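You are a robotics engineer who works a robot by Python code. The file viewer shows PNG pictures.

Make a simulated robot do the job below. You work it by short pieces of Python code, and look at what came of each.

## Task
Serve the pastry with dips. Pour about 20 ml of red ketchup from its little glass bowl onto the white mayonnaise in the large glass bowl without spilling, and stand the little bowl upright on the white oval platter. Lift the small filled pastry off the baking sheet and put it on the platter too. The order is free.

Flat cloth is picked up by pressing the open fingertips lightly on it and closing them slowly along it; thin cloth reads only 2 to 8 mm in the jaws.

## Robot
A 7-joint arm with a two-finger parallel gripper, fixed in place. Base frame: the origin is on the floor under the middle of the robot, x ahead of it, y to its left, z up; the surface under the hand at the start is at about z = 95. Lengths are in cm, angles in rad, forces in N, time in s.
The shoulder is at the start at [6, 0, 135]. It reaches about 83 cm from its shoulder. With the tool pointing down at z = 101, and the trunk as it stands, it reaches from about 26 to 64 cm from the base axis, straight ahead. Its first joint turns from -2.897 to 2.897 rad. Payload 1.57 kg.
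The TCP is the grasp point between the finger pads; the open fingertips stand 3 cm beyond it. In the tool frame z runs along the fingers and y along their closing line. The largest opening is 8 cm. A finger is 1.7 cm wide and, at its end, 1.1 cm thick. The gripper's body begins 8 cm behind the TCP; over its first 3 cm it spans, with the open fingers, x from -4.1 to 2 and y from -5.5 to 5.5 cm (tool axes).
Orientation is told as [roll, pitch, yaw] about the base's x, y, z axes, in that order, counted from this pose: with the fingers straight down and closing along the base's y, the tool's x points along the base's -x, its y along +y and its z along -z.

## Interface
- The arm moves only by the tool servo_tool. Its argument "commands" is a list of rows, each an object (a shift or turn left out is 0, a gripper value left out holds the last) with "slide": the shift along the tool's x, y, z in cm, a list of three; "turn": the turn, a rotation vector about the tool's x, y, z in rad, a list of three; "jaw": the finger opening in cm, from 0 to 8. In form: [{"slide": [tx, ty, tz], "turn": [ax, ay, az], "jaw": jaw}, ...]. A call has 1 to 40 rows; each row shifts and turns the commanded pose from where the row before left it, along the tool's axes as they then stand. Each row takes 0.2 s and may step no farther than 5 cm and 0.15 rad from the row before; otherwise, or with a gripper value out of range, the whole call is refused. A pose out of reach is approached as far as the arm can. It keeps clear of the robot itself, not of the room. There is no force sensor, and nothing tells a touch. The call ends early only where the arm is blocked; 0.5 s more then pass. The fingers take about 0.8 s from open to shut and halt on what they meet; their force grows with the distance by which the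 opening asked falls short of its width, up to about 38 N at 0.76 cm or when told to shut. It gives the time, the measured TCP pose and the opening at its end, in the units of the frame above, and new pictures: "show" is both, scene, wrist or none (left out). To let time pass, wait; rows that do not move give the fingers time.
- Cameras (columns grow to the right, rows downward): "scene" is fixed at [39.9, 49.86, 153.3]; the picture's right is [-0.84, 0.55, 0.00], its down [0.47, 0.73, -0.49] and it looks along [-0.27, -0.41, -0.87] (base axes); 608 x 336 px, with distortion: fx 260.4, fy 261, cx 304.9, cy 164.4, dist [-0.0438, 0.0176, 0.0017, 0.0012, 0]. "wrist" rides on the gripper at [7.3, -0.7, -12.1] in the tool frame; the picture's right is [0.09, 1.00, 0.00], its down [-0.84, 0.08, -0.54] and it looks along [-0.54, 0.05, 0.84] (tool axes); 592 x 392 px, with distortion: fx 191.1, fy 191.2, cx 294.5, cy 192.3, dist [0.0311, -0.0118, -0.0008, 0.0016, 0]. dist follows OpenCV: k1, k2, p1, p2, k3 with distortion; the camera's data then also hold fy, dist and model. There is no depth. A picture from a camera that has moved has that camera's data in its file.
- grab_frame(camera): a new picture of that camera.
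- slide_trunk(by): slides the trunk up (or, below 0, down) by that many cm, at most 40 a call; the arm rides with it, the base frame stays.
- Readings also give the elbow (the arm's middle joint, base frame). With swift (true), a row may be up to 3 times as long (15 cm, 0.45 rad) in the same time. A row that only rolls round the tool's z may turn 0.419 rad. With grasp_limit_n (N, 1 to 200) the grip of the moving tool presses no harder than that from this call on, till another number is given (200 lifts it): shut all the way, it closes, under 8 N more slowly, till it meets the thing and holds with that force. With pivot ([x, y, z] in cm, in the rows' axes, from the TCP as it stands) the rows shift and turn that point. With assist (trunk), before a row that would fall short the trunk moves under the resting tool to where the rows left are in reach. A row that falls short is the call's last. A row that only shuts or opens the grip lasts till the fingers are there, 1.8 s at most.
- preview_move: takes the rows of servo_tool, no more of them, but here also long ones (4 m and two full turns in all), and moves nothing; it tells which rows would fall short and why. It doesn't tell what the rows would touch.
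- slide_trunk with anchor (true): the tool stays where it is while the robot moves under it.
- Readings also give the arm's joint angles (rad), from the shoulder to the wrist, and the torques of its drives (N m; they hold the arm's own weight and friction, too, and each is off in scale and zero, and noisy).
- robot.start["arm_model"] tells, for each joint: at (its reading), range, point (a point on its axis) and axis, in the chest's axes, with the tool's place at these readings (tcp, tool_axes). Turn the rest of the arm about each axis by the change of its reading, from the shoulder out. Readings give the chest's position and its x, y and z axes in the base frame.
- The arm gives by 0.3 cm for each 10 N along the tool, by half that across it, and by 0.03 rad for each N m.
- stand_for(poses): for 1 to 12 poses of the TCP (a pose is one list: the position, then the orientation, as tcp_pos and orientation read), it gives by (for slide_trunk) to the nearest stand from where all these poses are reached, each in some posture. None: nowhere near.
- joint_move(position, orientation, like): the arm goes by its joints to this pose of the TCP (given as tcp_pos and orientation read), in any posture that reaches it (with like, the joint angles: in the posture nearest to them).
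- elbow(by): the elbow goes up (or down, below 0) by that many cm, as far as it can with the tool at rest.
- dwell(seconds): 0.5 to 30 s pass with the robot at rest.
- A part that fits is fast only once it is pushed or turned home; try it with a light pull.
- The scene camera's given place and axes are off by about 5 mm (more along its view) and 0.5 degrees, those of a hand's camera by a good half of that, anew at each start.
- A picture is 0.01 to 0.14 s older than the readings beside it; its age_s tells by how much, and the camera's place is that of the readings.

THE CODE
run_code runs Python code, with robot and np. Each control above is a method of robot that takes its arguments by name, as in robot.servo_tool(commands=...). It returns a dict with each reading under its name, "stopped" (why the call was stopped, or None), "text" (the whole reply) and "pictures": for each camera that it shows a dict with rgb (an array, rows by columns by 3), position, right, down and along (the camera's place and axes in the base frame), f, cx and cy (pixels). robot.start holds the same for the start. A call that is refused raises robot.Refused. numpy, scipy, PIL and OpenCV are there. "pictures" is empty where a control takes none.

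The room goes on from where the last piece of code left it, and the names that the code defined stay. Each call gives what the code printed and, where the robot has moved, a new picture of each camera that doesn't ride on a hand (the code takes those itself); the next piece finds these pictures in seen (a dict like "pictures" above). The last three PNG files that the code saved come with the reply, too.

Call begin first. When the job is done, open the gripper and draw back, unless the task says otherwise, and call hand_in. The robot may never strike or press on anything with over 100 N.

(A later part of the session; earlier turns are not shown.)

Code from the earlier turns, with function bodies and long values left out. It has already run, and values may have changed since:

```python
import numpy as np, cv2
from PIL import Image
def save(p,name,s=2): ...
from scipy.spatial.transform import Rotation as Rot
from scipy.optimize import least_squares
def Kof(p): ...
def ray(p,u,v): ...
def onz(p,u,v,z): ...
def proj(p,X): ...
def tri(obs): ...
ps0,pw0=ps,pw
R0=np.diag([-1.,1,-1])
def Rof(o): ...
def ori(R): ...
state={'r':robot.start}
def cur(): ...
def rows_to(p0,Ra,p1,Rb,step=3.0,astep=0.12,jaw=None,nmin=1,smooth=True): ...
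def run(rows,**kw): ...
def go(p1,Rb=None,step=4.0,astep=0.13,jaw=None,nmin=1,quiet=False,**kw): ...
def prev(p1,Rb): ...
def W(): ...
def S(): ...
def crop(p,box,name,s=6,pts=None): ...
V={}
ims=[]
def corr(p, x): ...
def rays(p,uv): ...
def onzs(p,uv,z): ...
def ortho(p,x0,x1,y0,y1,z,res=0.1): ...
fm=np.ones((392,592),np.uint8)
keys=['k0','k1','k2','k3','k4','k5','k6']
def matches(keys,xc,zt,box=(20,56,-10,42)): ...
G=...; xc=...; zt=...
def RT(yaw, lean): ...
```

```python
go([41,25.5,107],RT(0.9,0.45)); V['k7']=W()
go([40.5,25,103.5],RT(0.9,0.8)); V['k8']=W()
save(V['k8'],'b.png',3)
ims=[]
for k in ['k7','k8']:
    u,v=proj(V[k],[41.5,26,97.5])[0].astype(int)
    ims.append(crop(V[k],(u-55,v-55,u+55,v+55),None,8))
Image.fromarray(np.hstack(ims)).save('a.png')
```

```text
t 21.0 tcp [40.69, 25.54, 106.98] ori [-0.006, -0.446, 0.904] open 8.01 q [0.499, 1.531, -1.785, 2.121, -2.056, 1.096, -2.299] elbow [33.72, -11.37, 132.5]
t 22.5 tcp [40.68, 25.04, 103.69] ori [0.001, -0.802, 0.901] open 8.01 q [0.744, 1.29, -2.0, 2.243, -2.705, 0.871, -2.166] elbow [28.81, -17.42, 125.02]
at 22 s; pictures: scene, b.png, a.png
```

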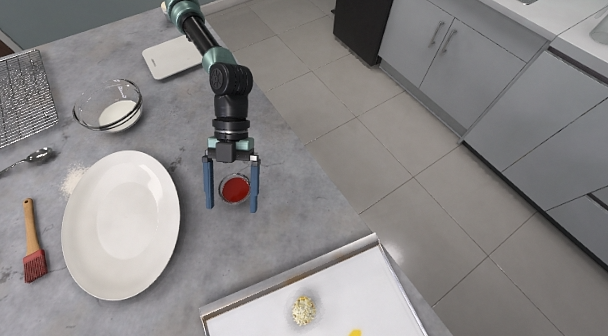

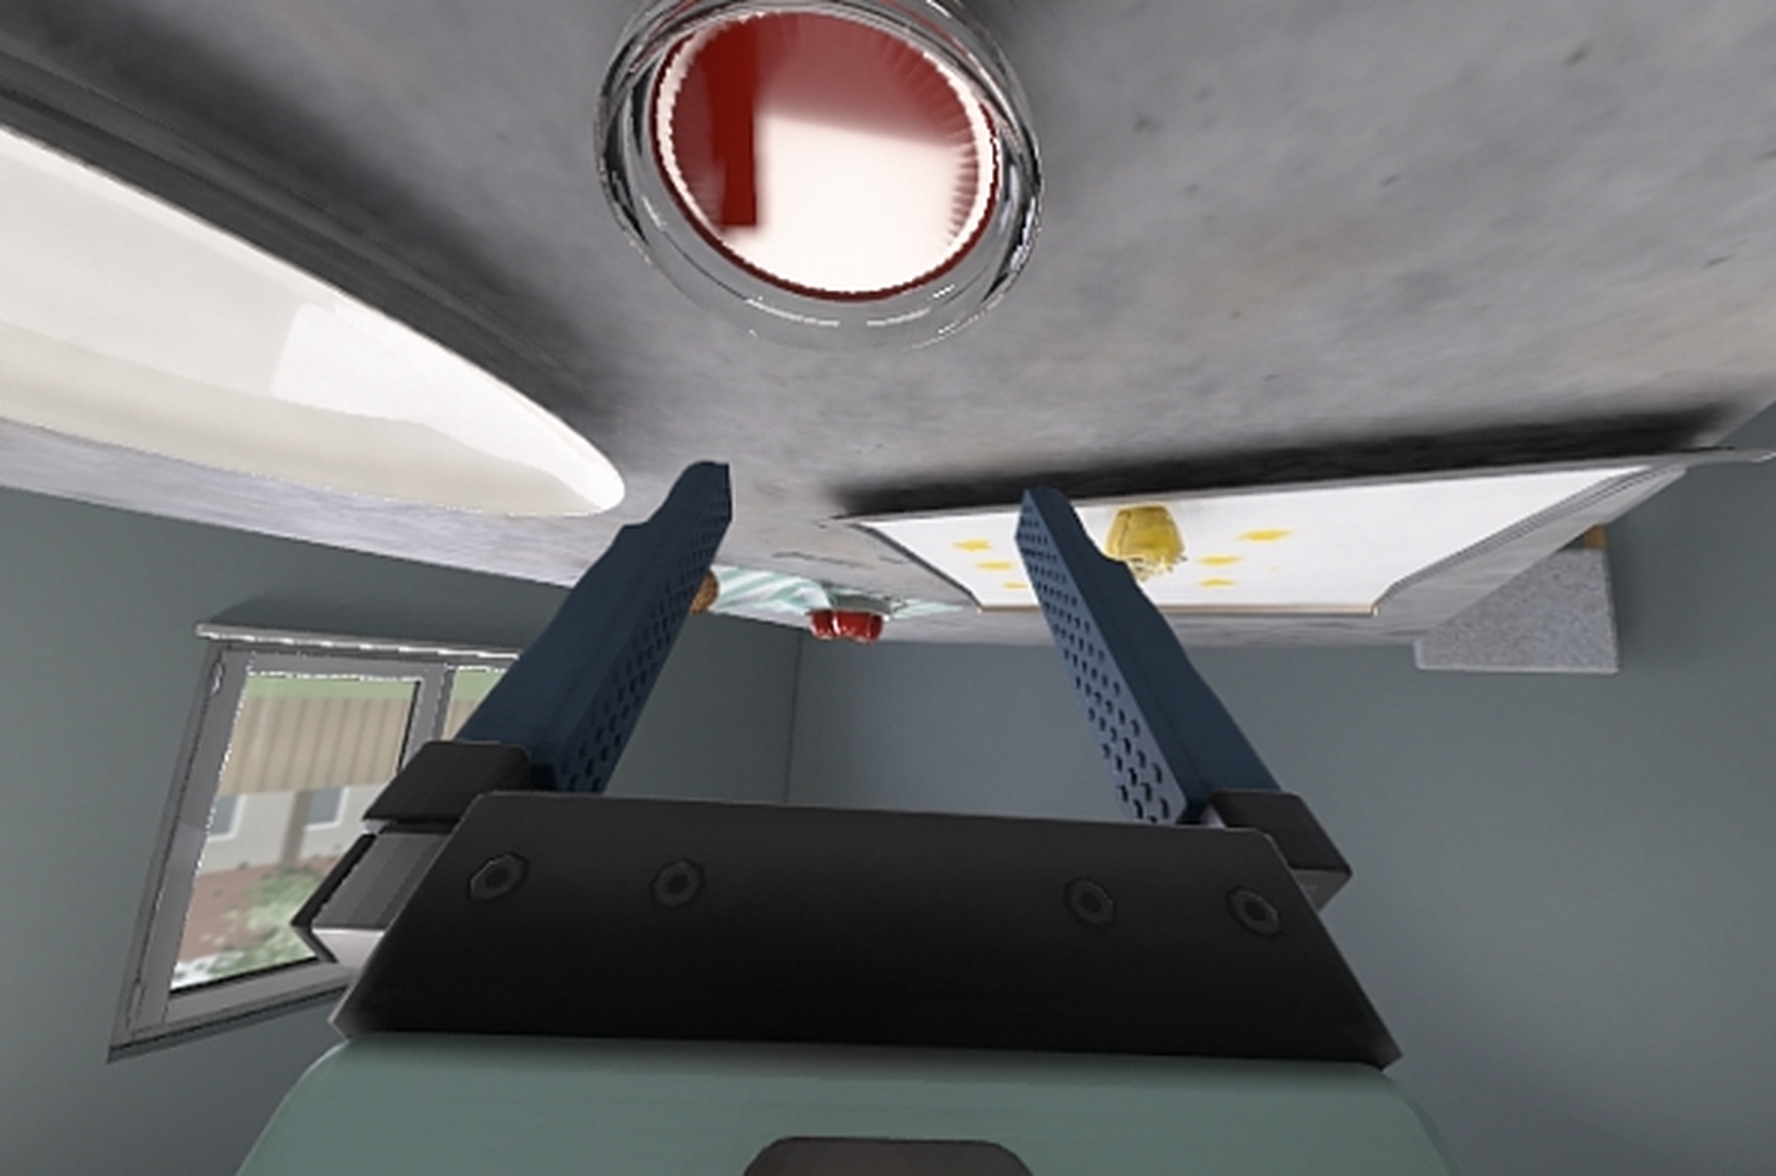

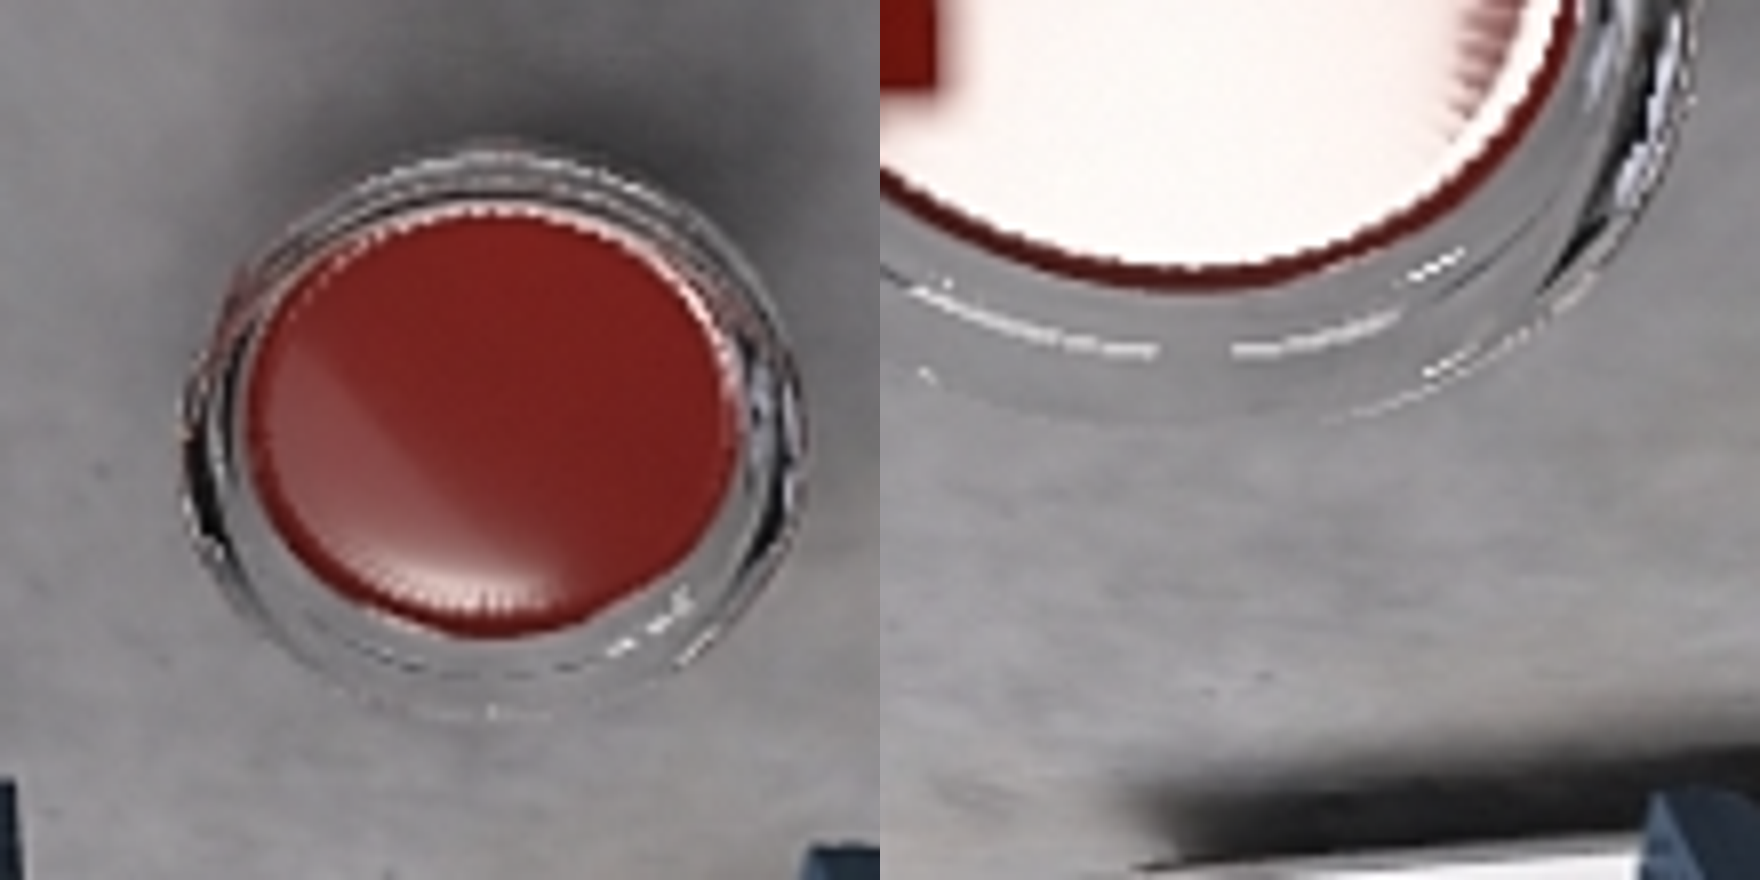

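```python
s1=S(); w1=W()
print(state['r']['text'])
a=crop(ps0,(170,130,310,260),None,6); b=crop(s1,(170,130,310,260),None,6)
Image.fromarray(np.hstack([a,b])).save('a.png')
save(w1,'b.png',2)
def redmask(p):
    im=p['rgb'].astype(float); return (im[...,0]-0.5*(im[...,1]+im[...,2]))
def redc(p,u,v,h=25):
    m=redmask(p)[v-h:v+h,u-h:u+h]>40
    yy,xx=np.nonzero(m); return xx.mean()+u-h,yy.mean()+v-h,m.sum()
c0=redc(ps0,241,212);c1=redc(s1,235,189);print(c0,c1)
print(onz(ps0,*c0[:2],98),onz(s1,*c1[:2],98))
print(tri([(s1,*c1[:2]),(corr(w1,xc),828/3,165/3)]))
for k in ['k0','k1','k2','k3','k4','k5','k6','k7']:
    u,v=proj(V[k],[41.5,26,97.5])[0].astype(int)
    c=redc(V[k],u,v,min(50,v)); print(k,onz(corr(V[k],xc),*c[:2],98))
```

```text
time: 22.5
tcp_pos: [40.68, 25.04, 103.69]
orientation: [0.001, -0.802, 0.901]
opening: 8.01
joint angles: [0.744, 1.29, -2.0, 2.243, -2.705, 0.871, -2.166]
joint torques: [0.2, 6.41, 5.01, 1.3, -0.45, -0.71, 0.0]
elbow: [28.81, -17.42, 125.02]
joints allow a turn about the tool's z of: [6.283, -1.222]
trunk travel left (down, up): [-71.9, 27.1]
chest position: [0.06, -0.02, 134.42]
chest axes: [[1.0, 0.0, 0.0], [0.0, 1.0, 0.0], [0.0, 0.0, 1.0]]
(np.float64(241.0313014827018), np.float64(212.833607907743), np.int64(607)) (np.float64(232.93697478991595), np.float64(178.58193277310926), np.int64(476))
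[41.35 26.13 98.  ] [39.21 17.44 98.  ]
(array([38.68, 18.97, 99.9 ]), [0.66, 0.66])
k0 [41.06 26.72 98.  ]
k1 [41.05 26.75 98.  ]
k2 [41.21 26.75 98.  ]
k3 [40.86 26.66 98.  ]
k4 [40.93 26.76 98.  ]
k5 [40.96 26.71 98.  ]
k6 [40.75 26.78 98.  ]
k7 [40.81 26.42 98.  ]
at 23 s; pictures: a.png, b.png
```

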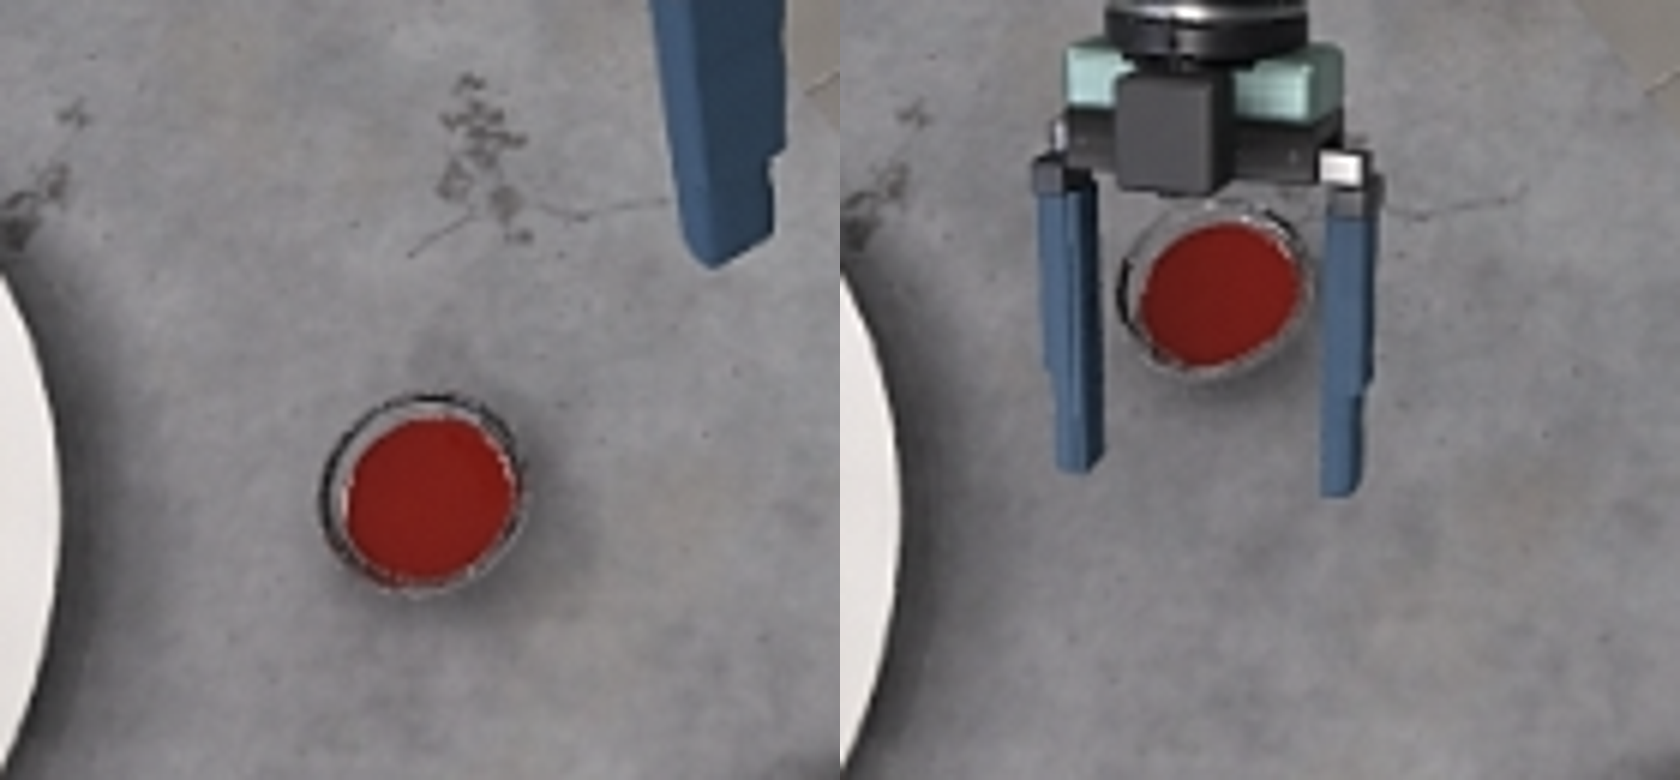

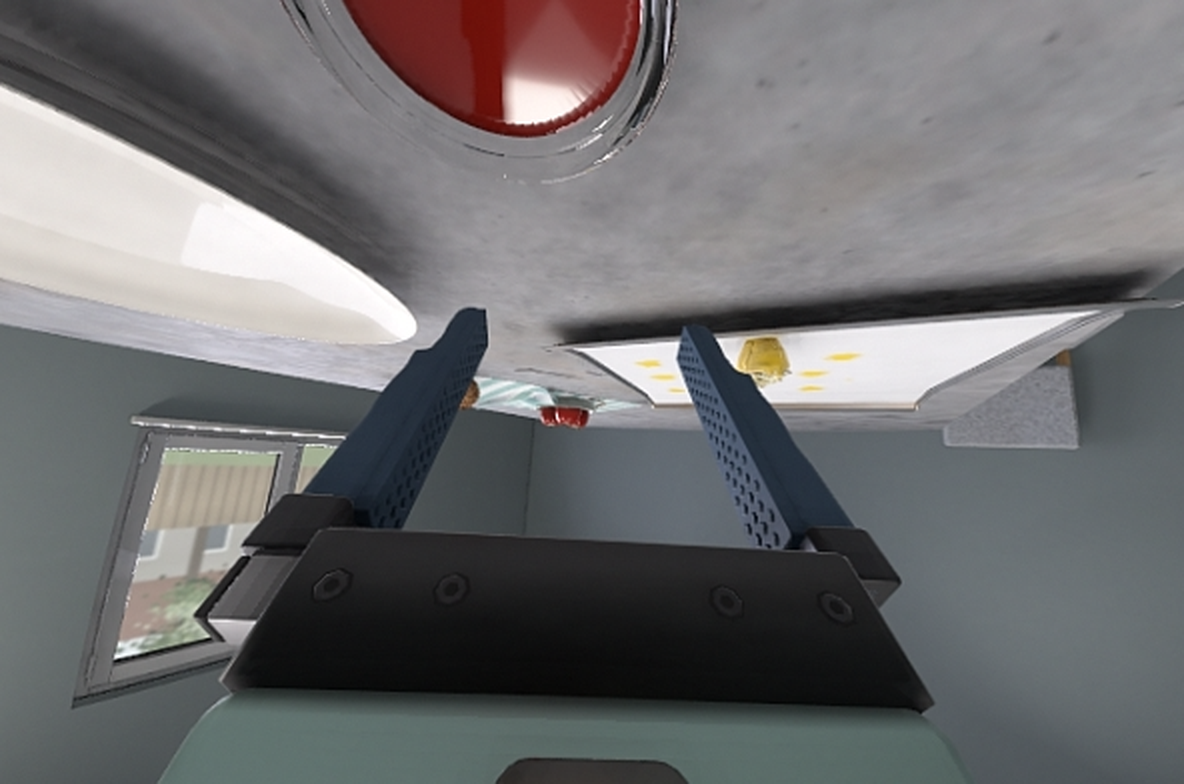

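```python
r=robot.dwell(seconds=1.0); state['r']=r
s2=S(); print(redc(s2,232,176))
go([40.7,25,112]); 
go([36,26,114],Rof([0,0,0]))
for i in range(3):
    s3=S(); c=redc(s3,232,176); print(c,onz(s3,*c[:2],98)); state['r']=robot.dwell(seconds=1.5)
w=W(); save(w,'b.png',2); save(s3,'a.png',2)
```

```text
(np.float64(232.9978947368421), np.float64(178.60631578947368), np.int64(475))
t 24.8 tcp [40.57, 24.79, 111.98] ori [-0.001, -0.798, 0.9] open 8.01 q [0.735, 1.468, -1.785, 2.368, -2.436, 0.958, -2.159] elbow [30.24, -17.68, 130.55]
t 28.0 tcp [36.02, 26.24, 113.86] ori [0.004, 0.0, 0.002] open 8.01 q [0.23, 1.511, -1.484, 1.901, -1.599, 1.669, -1.478] elbow [36.06, -3.91, 133.65]
(np.float64(232.73727087576373), np.float64(178.65580448065174), np.int64(491)) [39.26 17.43 98.  ]
(np.float64(232.76326530612243), np.float64(178.65714285714284), np.int64(490)) [39.26 17.44 98.  ]
(np.float64(232.73824130879348), np.float64(178.66871165644173), np.int64(489)) [39.26 17.43 98.  ]
at 33 s; pictures: scene, b.png, a.png
```

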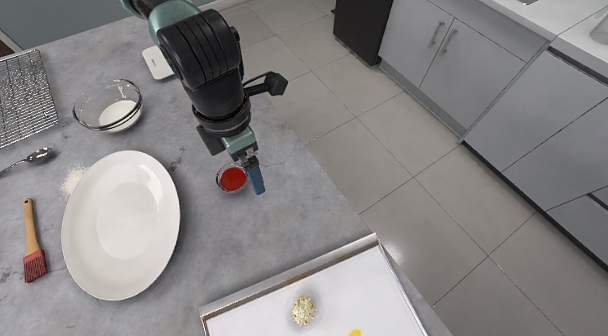

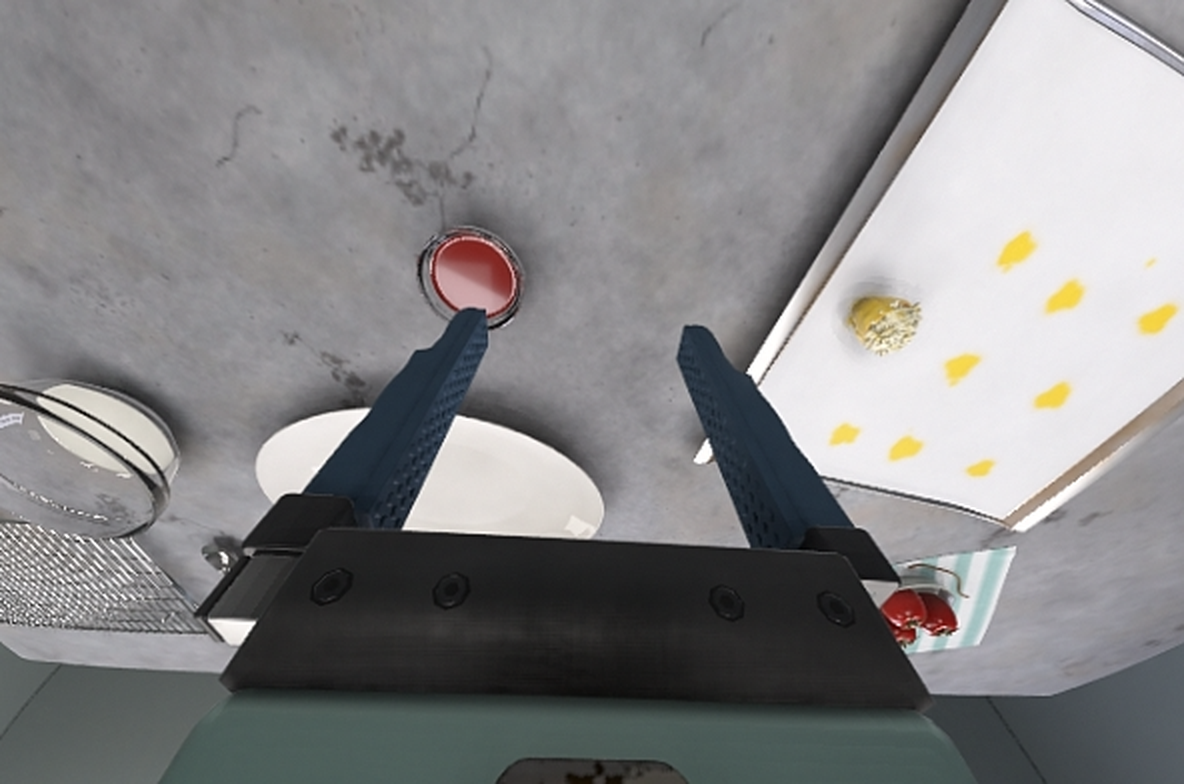

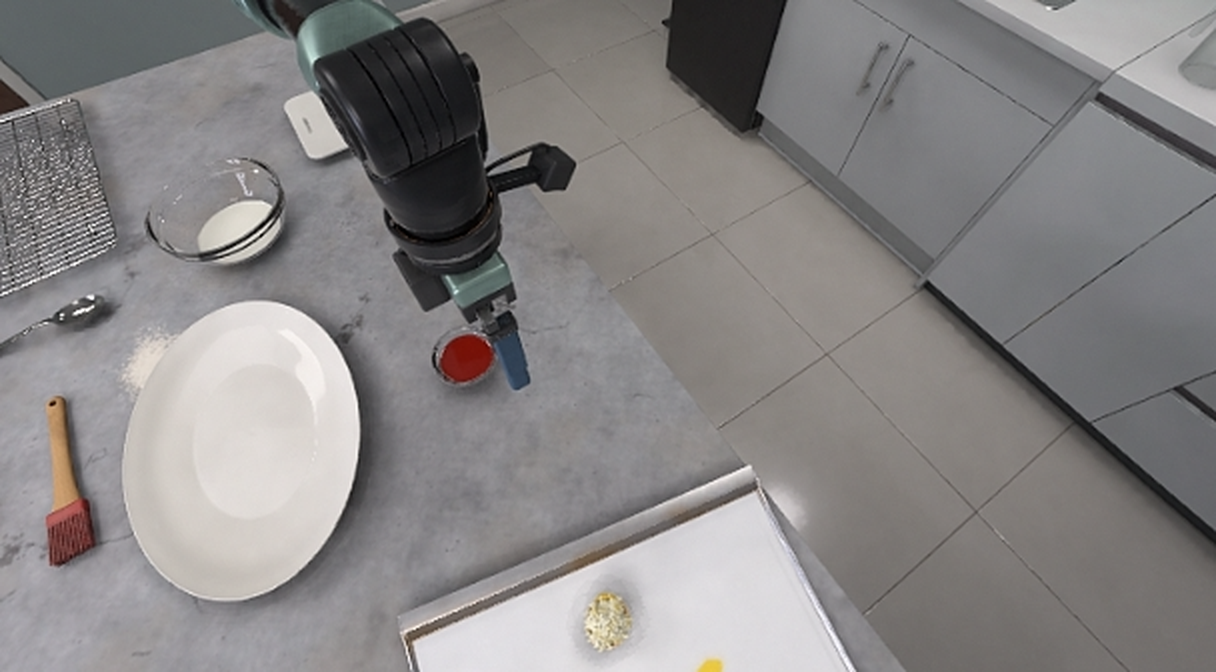

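```python
go([56,10,114],Rof([0,0,0])); V['p1']=W()
go([58,-2,116],Rof([0,0,-0.3])); V['p2']=W()
go([55,-21,116],Rof([0,0,-0.3])); V['m1']=W()
go([44,-17,114],Rof([0,0,-0.3])); V['m2']=W()
save(V['m1'],'a.png',3);save(V['m2'],'b.png',3);save(V['p1'],'c.png',2)
```

```text
t 34.9 tcp [56.09, 9.86, 114.01] ori [0.002, -0.002, 0.004] open 8.01 q [0.468, 1.55, -1.496, 1.326, -1.611, 1.637, -2.288] elbow [33.81, -10.9, 134.55]
t 36.4 tcp [57.83, -2.08, 116.22] ori [-0.006, 0.002, -0.305] open 8.01 q [0.658, 1.581, -1.459, 1.248, -1.599, 1.686, -2.25] elbow [31.43, -15.99, 135.4]
t 38.4 tcp [55.13, -20.89, 116.05] ori [0.005, -0.001, -0.301] open 8.01 q [0.979, 1.585, -1.468, 1.154, -1.597, 1.67, -2.665] elbow [25.4, -23.37, 135.74]
t 39.8 tcp [44.02, -17.09, 113.97] ori [-0.008, -0.001, -0.294] open 8.01 q [1.319, 1.569, -1.459, 1.808, -1.55, 1.684, -2.36] elbow [16.17, -28.23, 133.31]
at 40 s; pictures: scene, a.png, b.png, c.png
```

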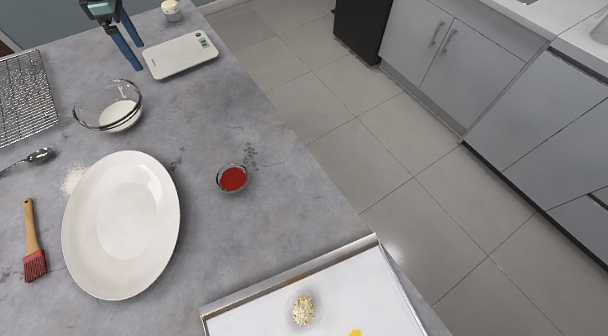

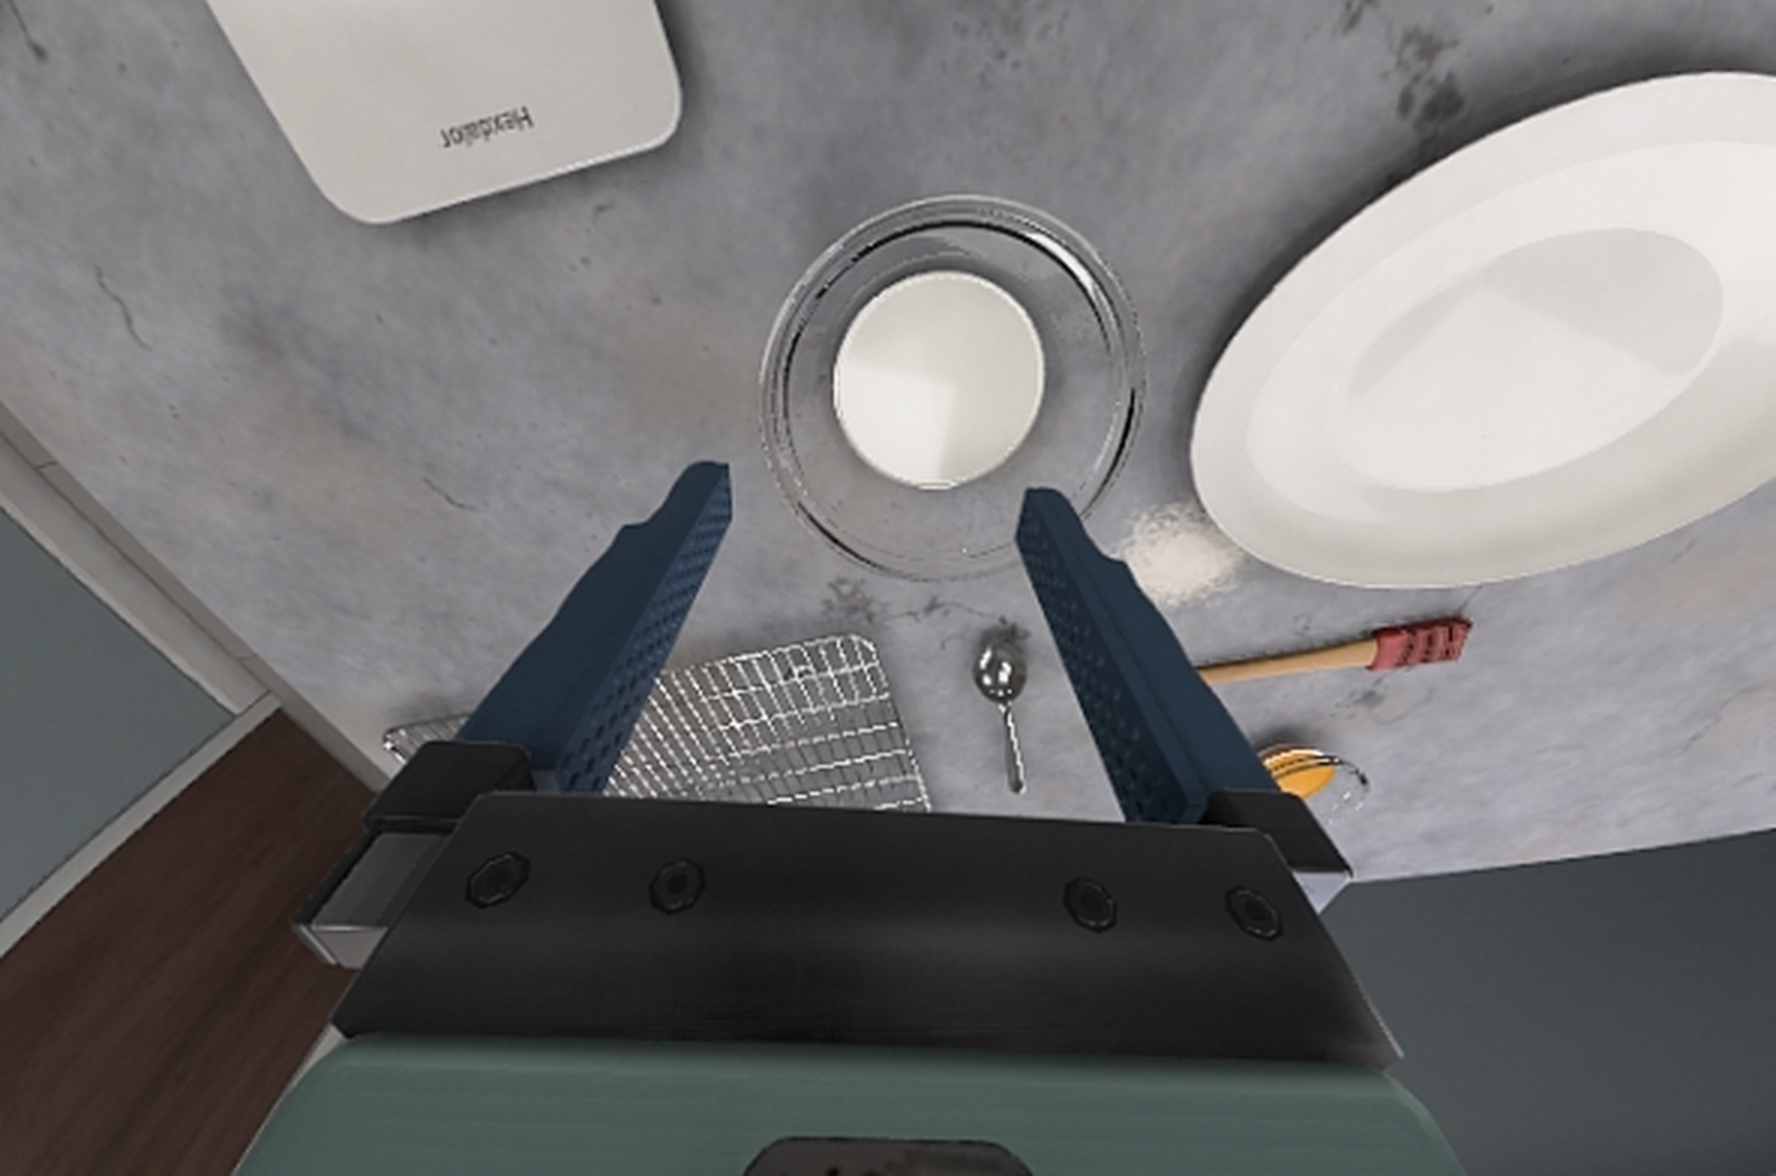

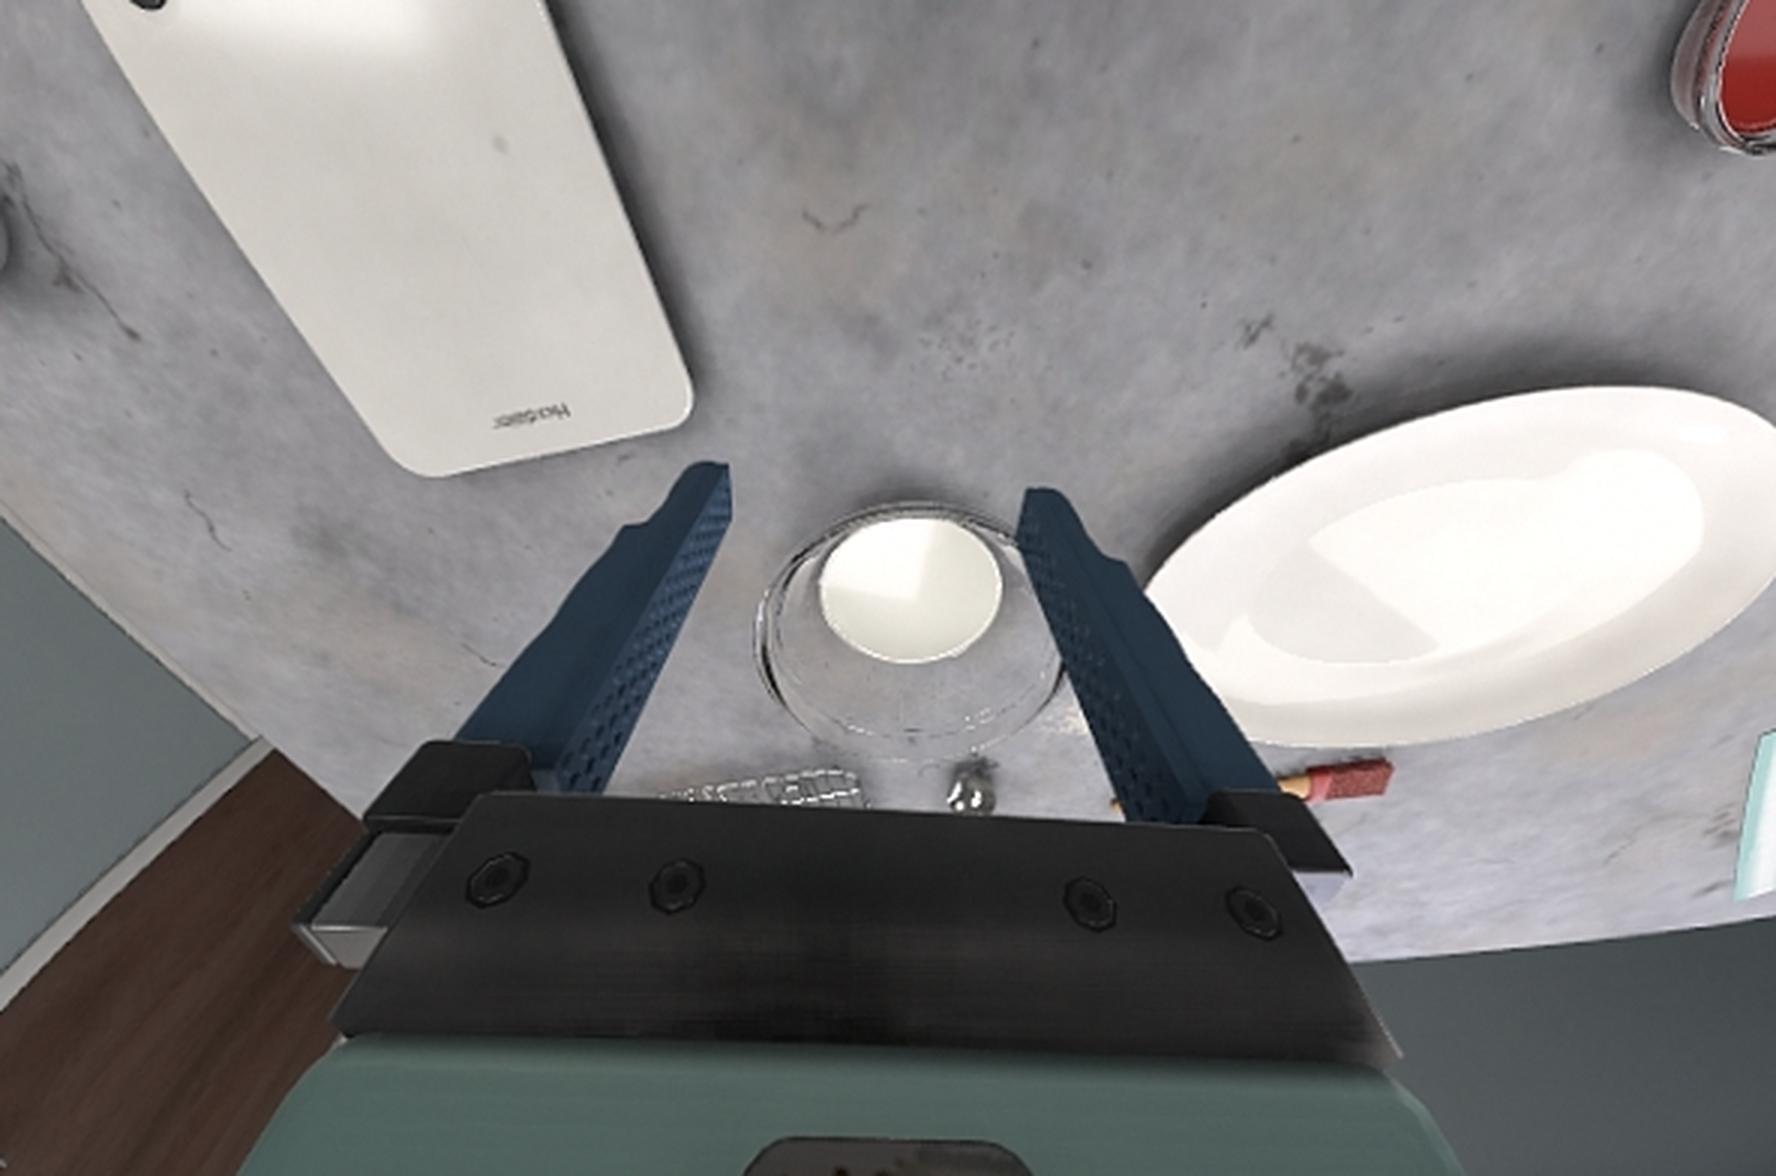

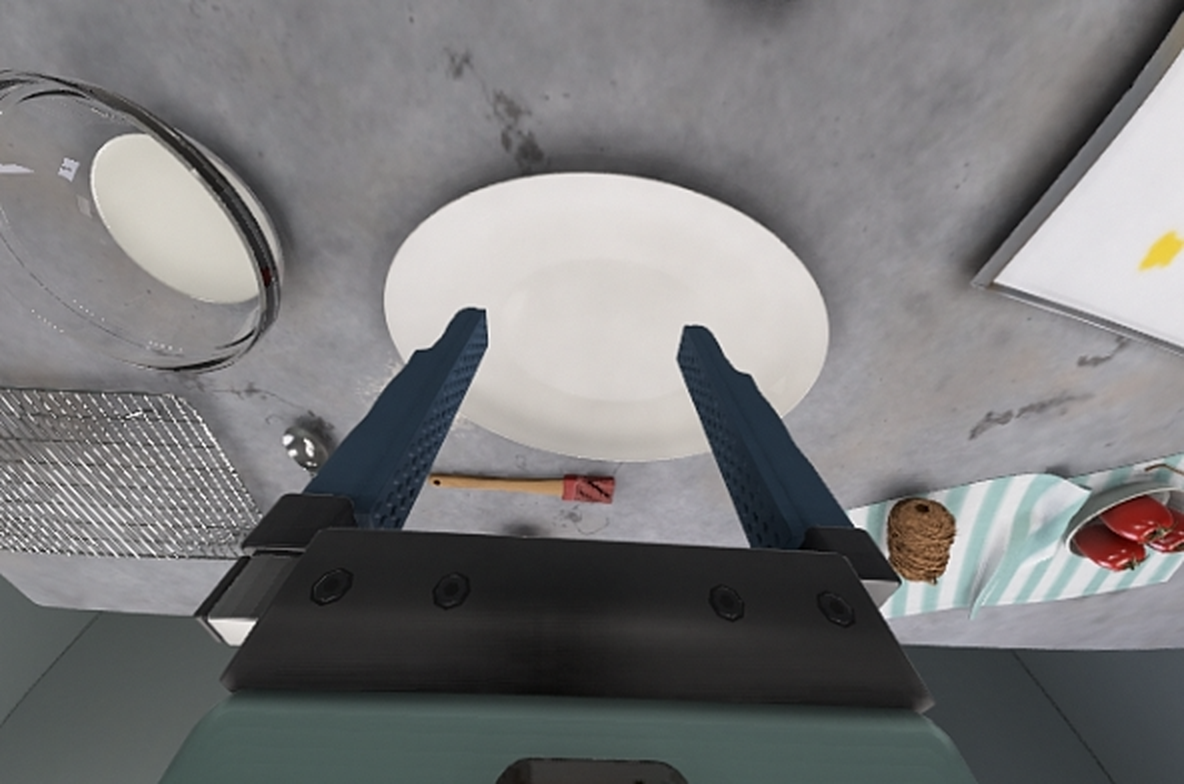

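```python
V['k9']=w
def matches(keys,xc,zt,box=(22,56,-24,40)):
    O={}
    X,Y=np.meshgrid(np.arange(box[0],box[1],.1),np.arange(box[2],box[3],.1),indexing='ij')
    for k in keys:
        q=corr(V[k],xc)
        im,uv=ortho(q,*box,zt)
        g=cv2.cvtColor(im,cv2.COLOR_RGB2GRAY).astype(np.float32)
        g=cv2.GaussianBlur(g,(0,0),1.2)-cv2.GaussianBlur(g,(0,0),7)
        f2=fm.copy()
        bc={'k8':(39.7,20.5)}.get(k,(41,26.7) if k in ['k%d'%i for i in range(8)] else (39,18))
        th=np.linspace(0,6.28,30)
        for (cx,cy,rr,zz) in [(bc[0],bc[1],4.6,4.5),(57,-20,9.5,9)]:
            P=np.vstack([np.stack([cx+rr*np.cos(th),cy+rr*np.sin(th),0*th+zt+h],1) for h in (0,zz)])
            ok=((P-q['position'])@q['along'])/np.linalg.norm(P-q['position'],axis=1)>0.4
            if ok.sum()>3: cv2.fillConvexPoly(f2,cv2.convexHull(proj(q,P[ok]).astype(np.int32)),0)
        m=cv2.remap(f2,uv[...,0],uv[...,1],cv2.INTER_NEAREST)
        m[X>50]=0; m[Y>36]=0
        O[k]=(g,uv,cv2.erode(m,np.ones((5,5),np.uint8)))
    out=[];h=18;sr=8
    for i,a in enumerate(keys):
        for b in keys[i+1:]:
            ga,ua,ma=O[a];gb,ub,mb=O[b]
            ubs=[np.ascontiguousarray(ub[...,t]) for t in (0,1)]
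            for r in range(h+sr,ga.shape[0]-h-sr,20):
                for c in range(h+sr,ga.shape[1]-h-sr,20):
                    if ma[r-h:r+h+1,c-h:c+h+1].min()==0 or mb[r-h-sr:r+h+sr+1,c-h-sr:c+h+sr+1].min()==0: continue
                    res=cv2.matchTemplate(gb[r-h-sr:r+h+sr+1,c-h-sr:c+h+sr+1],ga[r-h:r+h+1,c-h:c+h+1],cv2.TM_CCOEFF_NORMED)
                    _,mx,_,(j,ii)=cv2.minMaxLoc(res)
                    if mx<0.8 or min(j,ii)==0 or max(j,ii)==2*sr: continue
                    dj=0.5*(res[ii,j-1]-res[ii,j+1])/(res[ii,j-1]-2*mx+res[ii,j+1]);di=0.5*(res[ii-1,j]-res[ii+1,j])/(res[ii-1,j]-2*mx+res[ii+1,j])
                    rr,cc=r+ii-sr+di,c+j-sr+dj
                    out.append((a,b,ua[r,c],np.array([cv2.getRectSubPix(t,(1,1),(cc,rr))[0,0] for t in ubs])))
    return out
keys=['k%d'%i for i in range(10)]+['p1','p2','m1','m2']
M=matches(keys,xc,zt)
G={}
for a,b,ua,ub in M: G.setdefault((a,b),[]).append((ua,ub))
G={k:np.array(v) for k,v in G.items() if len(v)>=3}
def pc(k,x):
    i=keys.index(k); e=x[7+6*i:13+6*i]
    return corr(corr(V[k],x[:6]),e)
def f(x):
    P={k:pc(k,x) for k in keys}; r=[]
    for (a,b),l in G.items():
        r.append((onzs(P[a],l[:,0],x[6])-onzs(P[b],l[:,1],x[6]))[:,:2].ravel()/0.05)
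    r.append(x[:3]/0.005);r.append(x[3:6]/0.3)
    e=x[7:].reshape(-1,6); r.append((e[:,:3]/0.003).ravel()); r.append((e[:,3:]/0.07).ravel())
    return np.concatenate(r)
s=least_squares(f,np.r_[xc,zt,np.zeros(6*len(keys))],loss='soft_l1',x_scale=np.r_[[.005]*3,[.3]*4,([.003]*3+[.07]*3)*len(keys)])
xc=s.x[:6];zt=s.x[6];XB=s.x.copy()
print(len(M),xc[:3]*57.3,xc[3:],zt,np.sqrt(np.diag(np.linalg.inv(s.jac.T@s.jac)))[:7], np.std(s.fun))
print(s.x[7:].reshape(-1,6)*[57.3,57.3,57.3,1,1,1])
C={k:pc(k,XB) for k in keys}
```

```text
1523 [-0.52  0.05  0.23] [0.2  0.2  0.29] 95.27388859050133 [0.   0.   0.   0.06 0.09 0.11 0.13] 0.2990094925408383
[[-0.03  0.03 -0.08  0.05  0.06 -0.01]
 [ 0.12 -0.08  0.01 -0.02 -0.06  0.03]
 [ 0.05 -0.02  0.02  0.04 -0.05  0.02]
 [-0.07 -0.04  0.02  0.01  0.08 -0.01]
 [-0.   -0.05  0.06 -0.05 -0.01 -0.03]
 [-0.03 -0.01  0.11  0.   -0.   -0.03]
 [-0.18  0.24 -0.15 -0.07  0.    0.04]
 [-0.   -0.02 -0.   -0.01 -0.   -0.01]
 [-0.01 -0.03  0.07 -0.02  0.02  0.  ]
 [ 0.03 -0.01 -0.02  0.05 -0.   -0.  ]
 [-0.04 -0.01 -0.04 -0.03  0.07 -0.07]
 [ 0.03  0.11  0.01  0.02 -0.01  0.  ]
 [ 0.    0.   -0.    0.    0.   -0.  ]
 [ 0.01  0.02  0.02  0.06 -0.03  0.16]]
at 40 s; pictures: none, as the robot has not moved
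```

```python
from scipy.ndimage import map_coordinates
def circ(c,r,n=90,z=None):
    th=np.linspace(0,2*np.pi,n,endpoint=False)
    return np.stack([c[0]+r*np.cos(th),c[1]+r*np.sin(th),np.full(n,c[2])],1)
def red_edge(p,c,r,n=120,span=0.7):
    # subpixel outer edge of red region along radial lines on plane z=c[2]
    im=p['rgb'].astype(float); red=im[...,0]-0.5*(im[...,1]+im[...,2]); lum=im[...,1]
    pts=[]
    rs=np.linspace(r-span,r+span,71)
    for th in np.linspace(0,2*np.pi,n,endpoint=False):
        P=np.stack([c[0]+rs*np.cos(th),c[1]+rs*np.sin(th),np.full(len(rs),c[2])],1)
        uv=proj(p,P)
        if uv.min()<1 or uv[:,0].max()>im.shape[1]-2 or uv[:,1].max()>im.shape[0]-2: continue
        a=map_coordinates(red,[uv[:,1],uv[:,0]],order=1); l=map_coordinates(lum,[uv[:,1],uv[:,0]],order=1)
        a0=a[:8].mean()
        if a0<55: continue
        j=np.nonzero(a<a0*0.5)[0]
        if len(j)==0 or j[0]<8: continue
        j=j[0]
        if l[max(0,j-10):j+10].max()>160 or a[j:j+15].min()>0.15*a0: continue
        t=(a[j-1]-a0*.5)/(a[j-1]-a[j]); pts.append(uv[j-1]+t*(uv[j]-uv[j-1]))
    return np.array(pts)
def fitc(obs,x0):
    def f(x): return np.concatenate([np.hypot(*(onzs(p,uv,x[2])[:,:2]-x[:2]).T)-x[3] for p,uv in obs])
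    s=least_squares(f,x0,loss='soft_l1',f_scale=0.03); return s.x,np.std(s.fun)
x=np.array([41,26.7,97.9,3.0])
for it in range(2):
    obs=[(C[k],red_edge(C[k],x[:3],x[3])) for k in ['k0','k1','k2','k3','k4','k5','k6']]
    x,e=fitc(obs,x); print(x,e,[len(o[1]) for o in obs])
kx=x
# rim from hand-picked outline points in 5x crops
def cp(k,pts,col,row):
    u,v=proj(V[k],[41,26,97])[0].astype(int)
    return (C[k],np.array([((a-550*col+.5)/5-.5+u-55,(b-550*row+.5)/5-.5+v-55) for a,b in pts]))
obs=[cp('k1',[(152,275),(451,265),(300,431),(195,385),(410,380)],0,0),
     cp('k2',[(697,300),(996,298),(840,417),(745,388),(950,385)],1,0),
     cp('k3',[(1177,230),(1420,496),(1250,420),(1590,400)],2,0),
     cp('k4',[(114,820),(503,820),(310,1008),(170,950),(450,945)],0,1),
     cp('k5',[(662,870),(994,865),(825,1000)],1,1),
     cp('k6',[(1553,815),(1390,963),(1250,900)],2,1)]
rx,e=fitc(obs,[41,26.7,98.7,3.7]);print('rim',rx,e)
ims=[]
for k in ['k1','k2','k3','k4','k5','k7']:
    u,v=proj(C[k],kx[:3])[0].astype(int)
    ims.append(crop(C[k],(u-55,v-55,u+55,v+55),None,5,np.vstack([proj(C[k],circ(kx[:3],kx[3],40)),proj(C[k],circ(rx[:3],rx[3],40))])))
Image.fromarray(np.vstack([np.hstack(ims[:3]),np.hstack(ims[3:])])).save('a.png')
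def P3(pts,s=3): return (np.array(pts,float)+.5)/s-.5
mx,e=fitc([(C['m1'],P3([(834,385),(1045,372),(942,270),(935,489),(868,298),(1012,455)])),(C['m2'],P3([(820,590),(1002,588),(910,663)])),(C['p1'],P3([(91,175),(150,268),(230,303)],2))],[57,-20,97,5.5]);print('mayo',mx,e)
bx,e=fitc([(C['m1'],P3([(758,400),(1147,370),(955,194),(935,582),(820,250),(1095,255),(815,535)])),(C['m2'],P3([(753,635),(915,762),(800,730)])),(C['p1'],P3([(190,373),(70,335)],2))],[57,-20,103,8.5]);print('big rim',bx,e)
```

```text
[41.   26.69 97.83  3.09] 0.042760308370928105 [6, 114, 110, 113, 90, 95, 51]
[41.   26.69 97.83  3.1 ] 0.04234943769504255 [9, 114, 110, 114, 89, 95, 52]
rim [41.06 26.73 98.69  3.85] 0.04398588285738146
mayo [ 57.33 -18.04  97.2    5.6 ] 0.10940751373297121
big rim [ 57.18 -18.03 103.15   8.41] 0.1500561231188814
at 40 s; pictures: a.png
```

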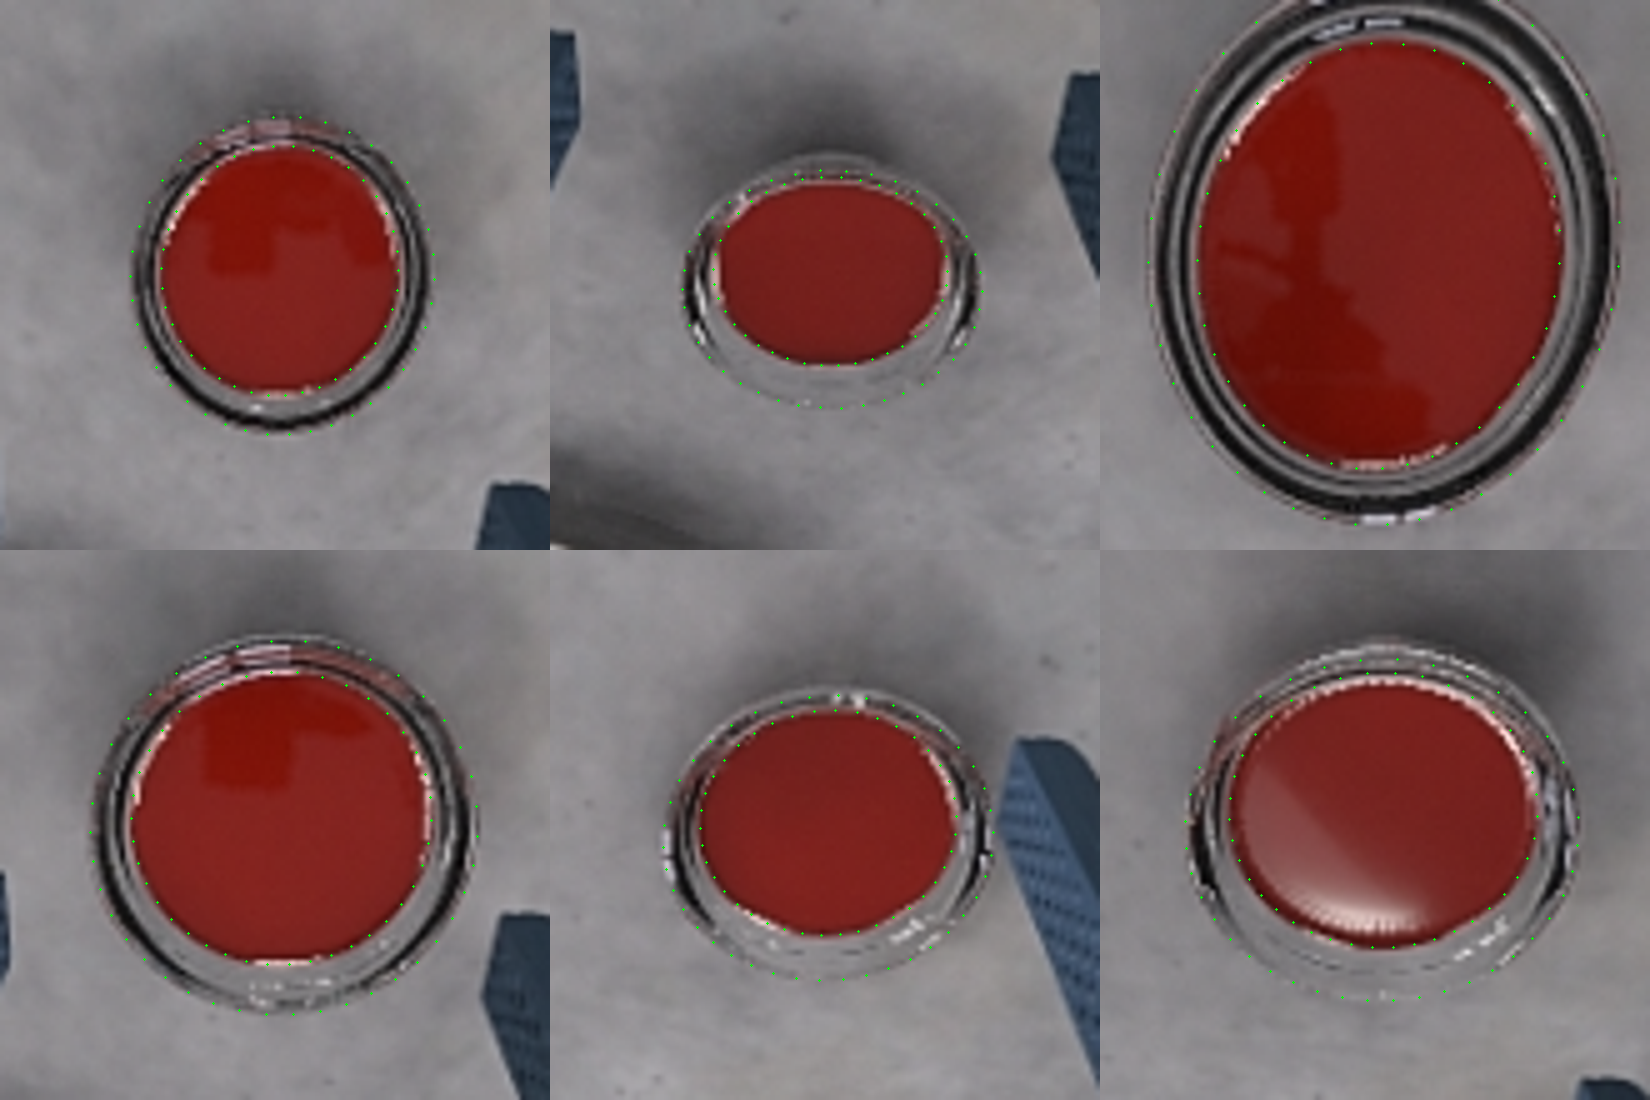

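```python
def enh(p,lo,hi):
    q=dict(p); q['rgb']=np.clip((p['rgb'].astype(float)-lo)/(hi-lo)*255,0,255).astype(np.uint8); return q
save(enh(V['m1'],170,250),'a.png',3); save(enh(V['p2'],170,250),'b.png',3); save(enh(V['p1'],170,250),'c.png',3)
```

```text
at 40 s; pictures: a.png, b.png, c.png
```

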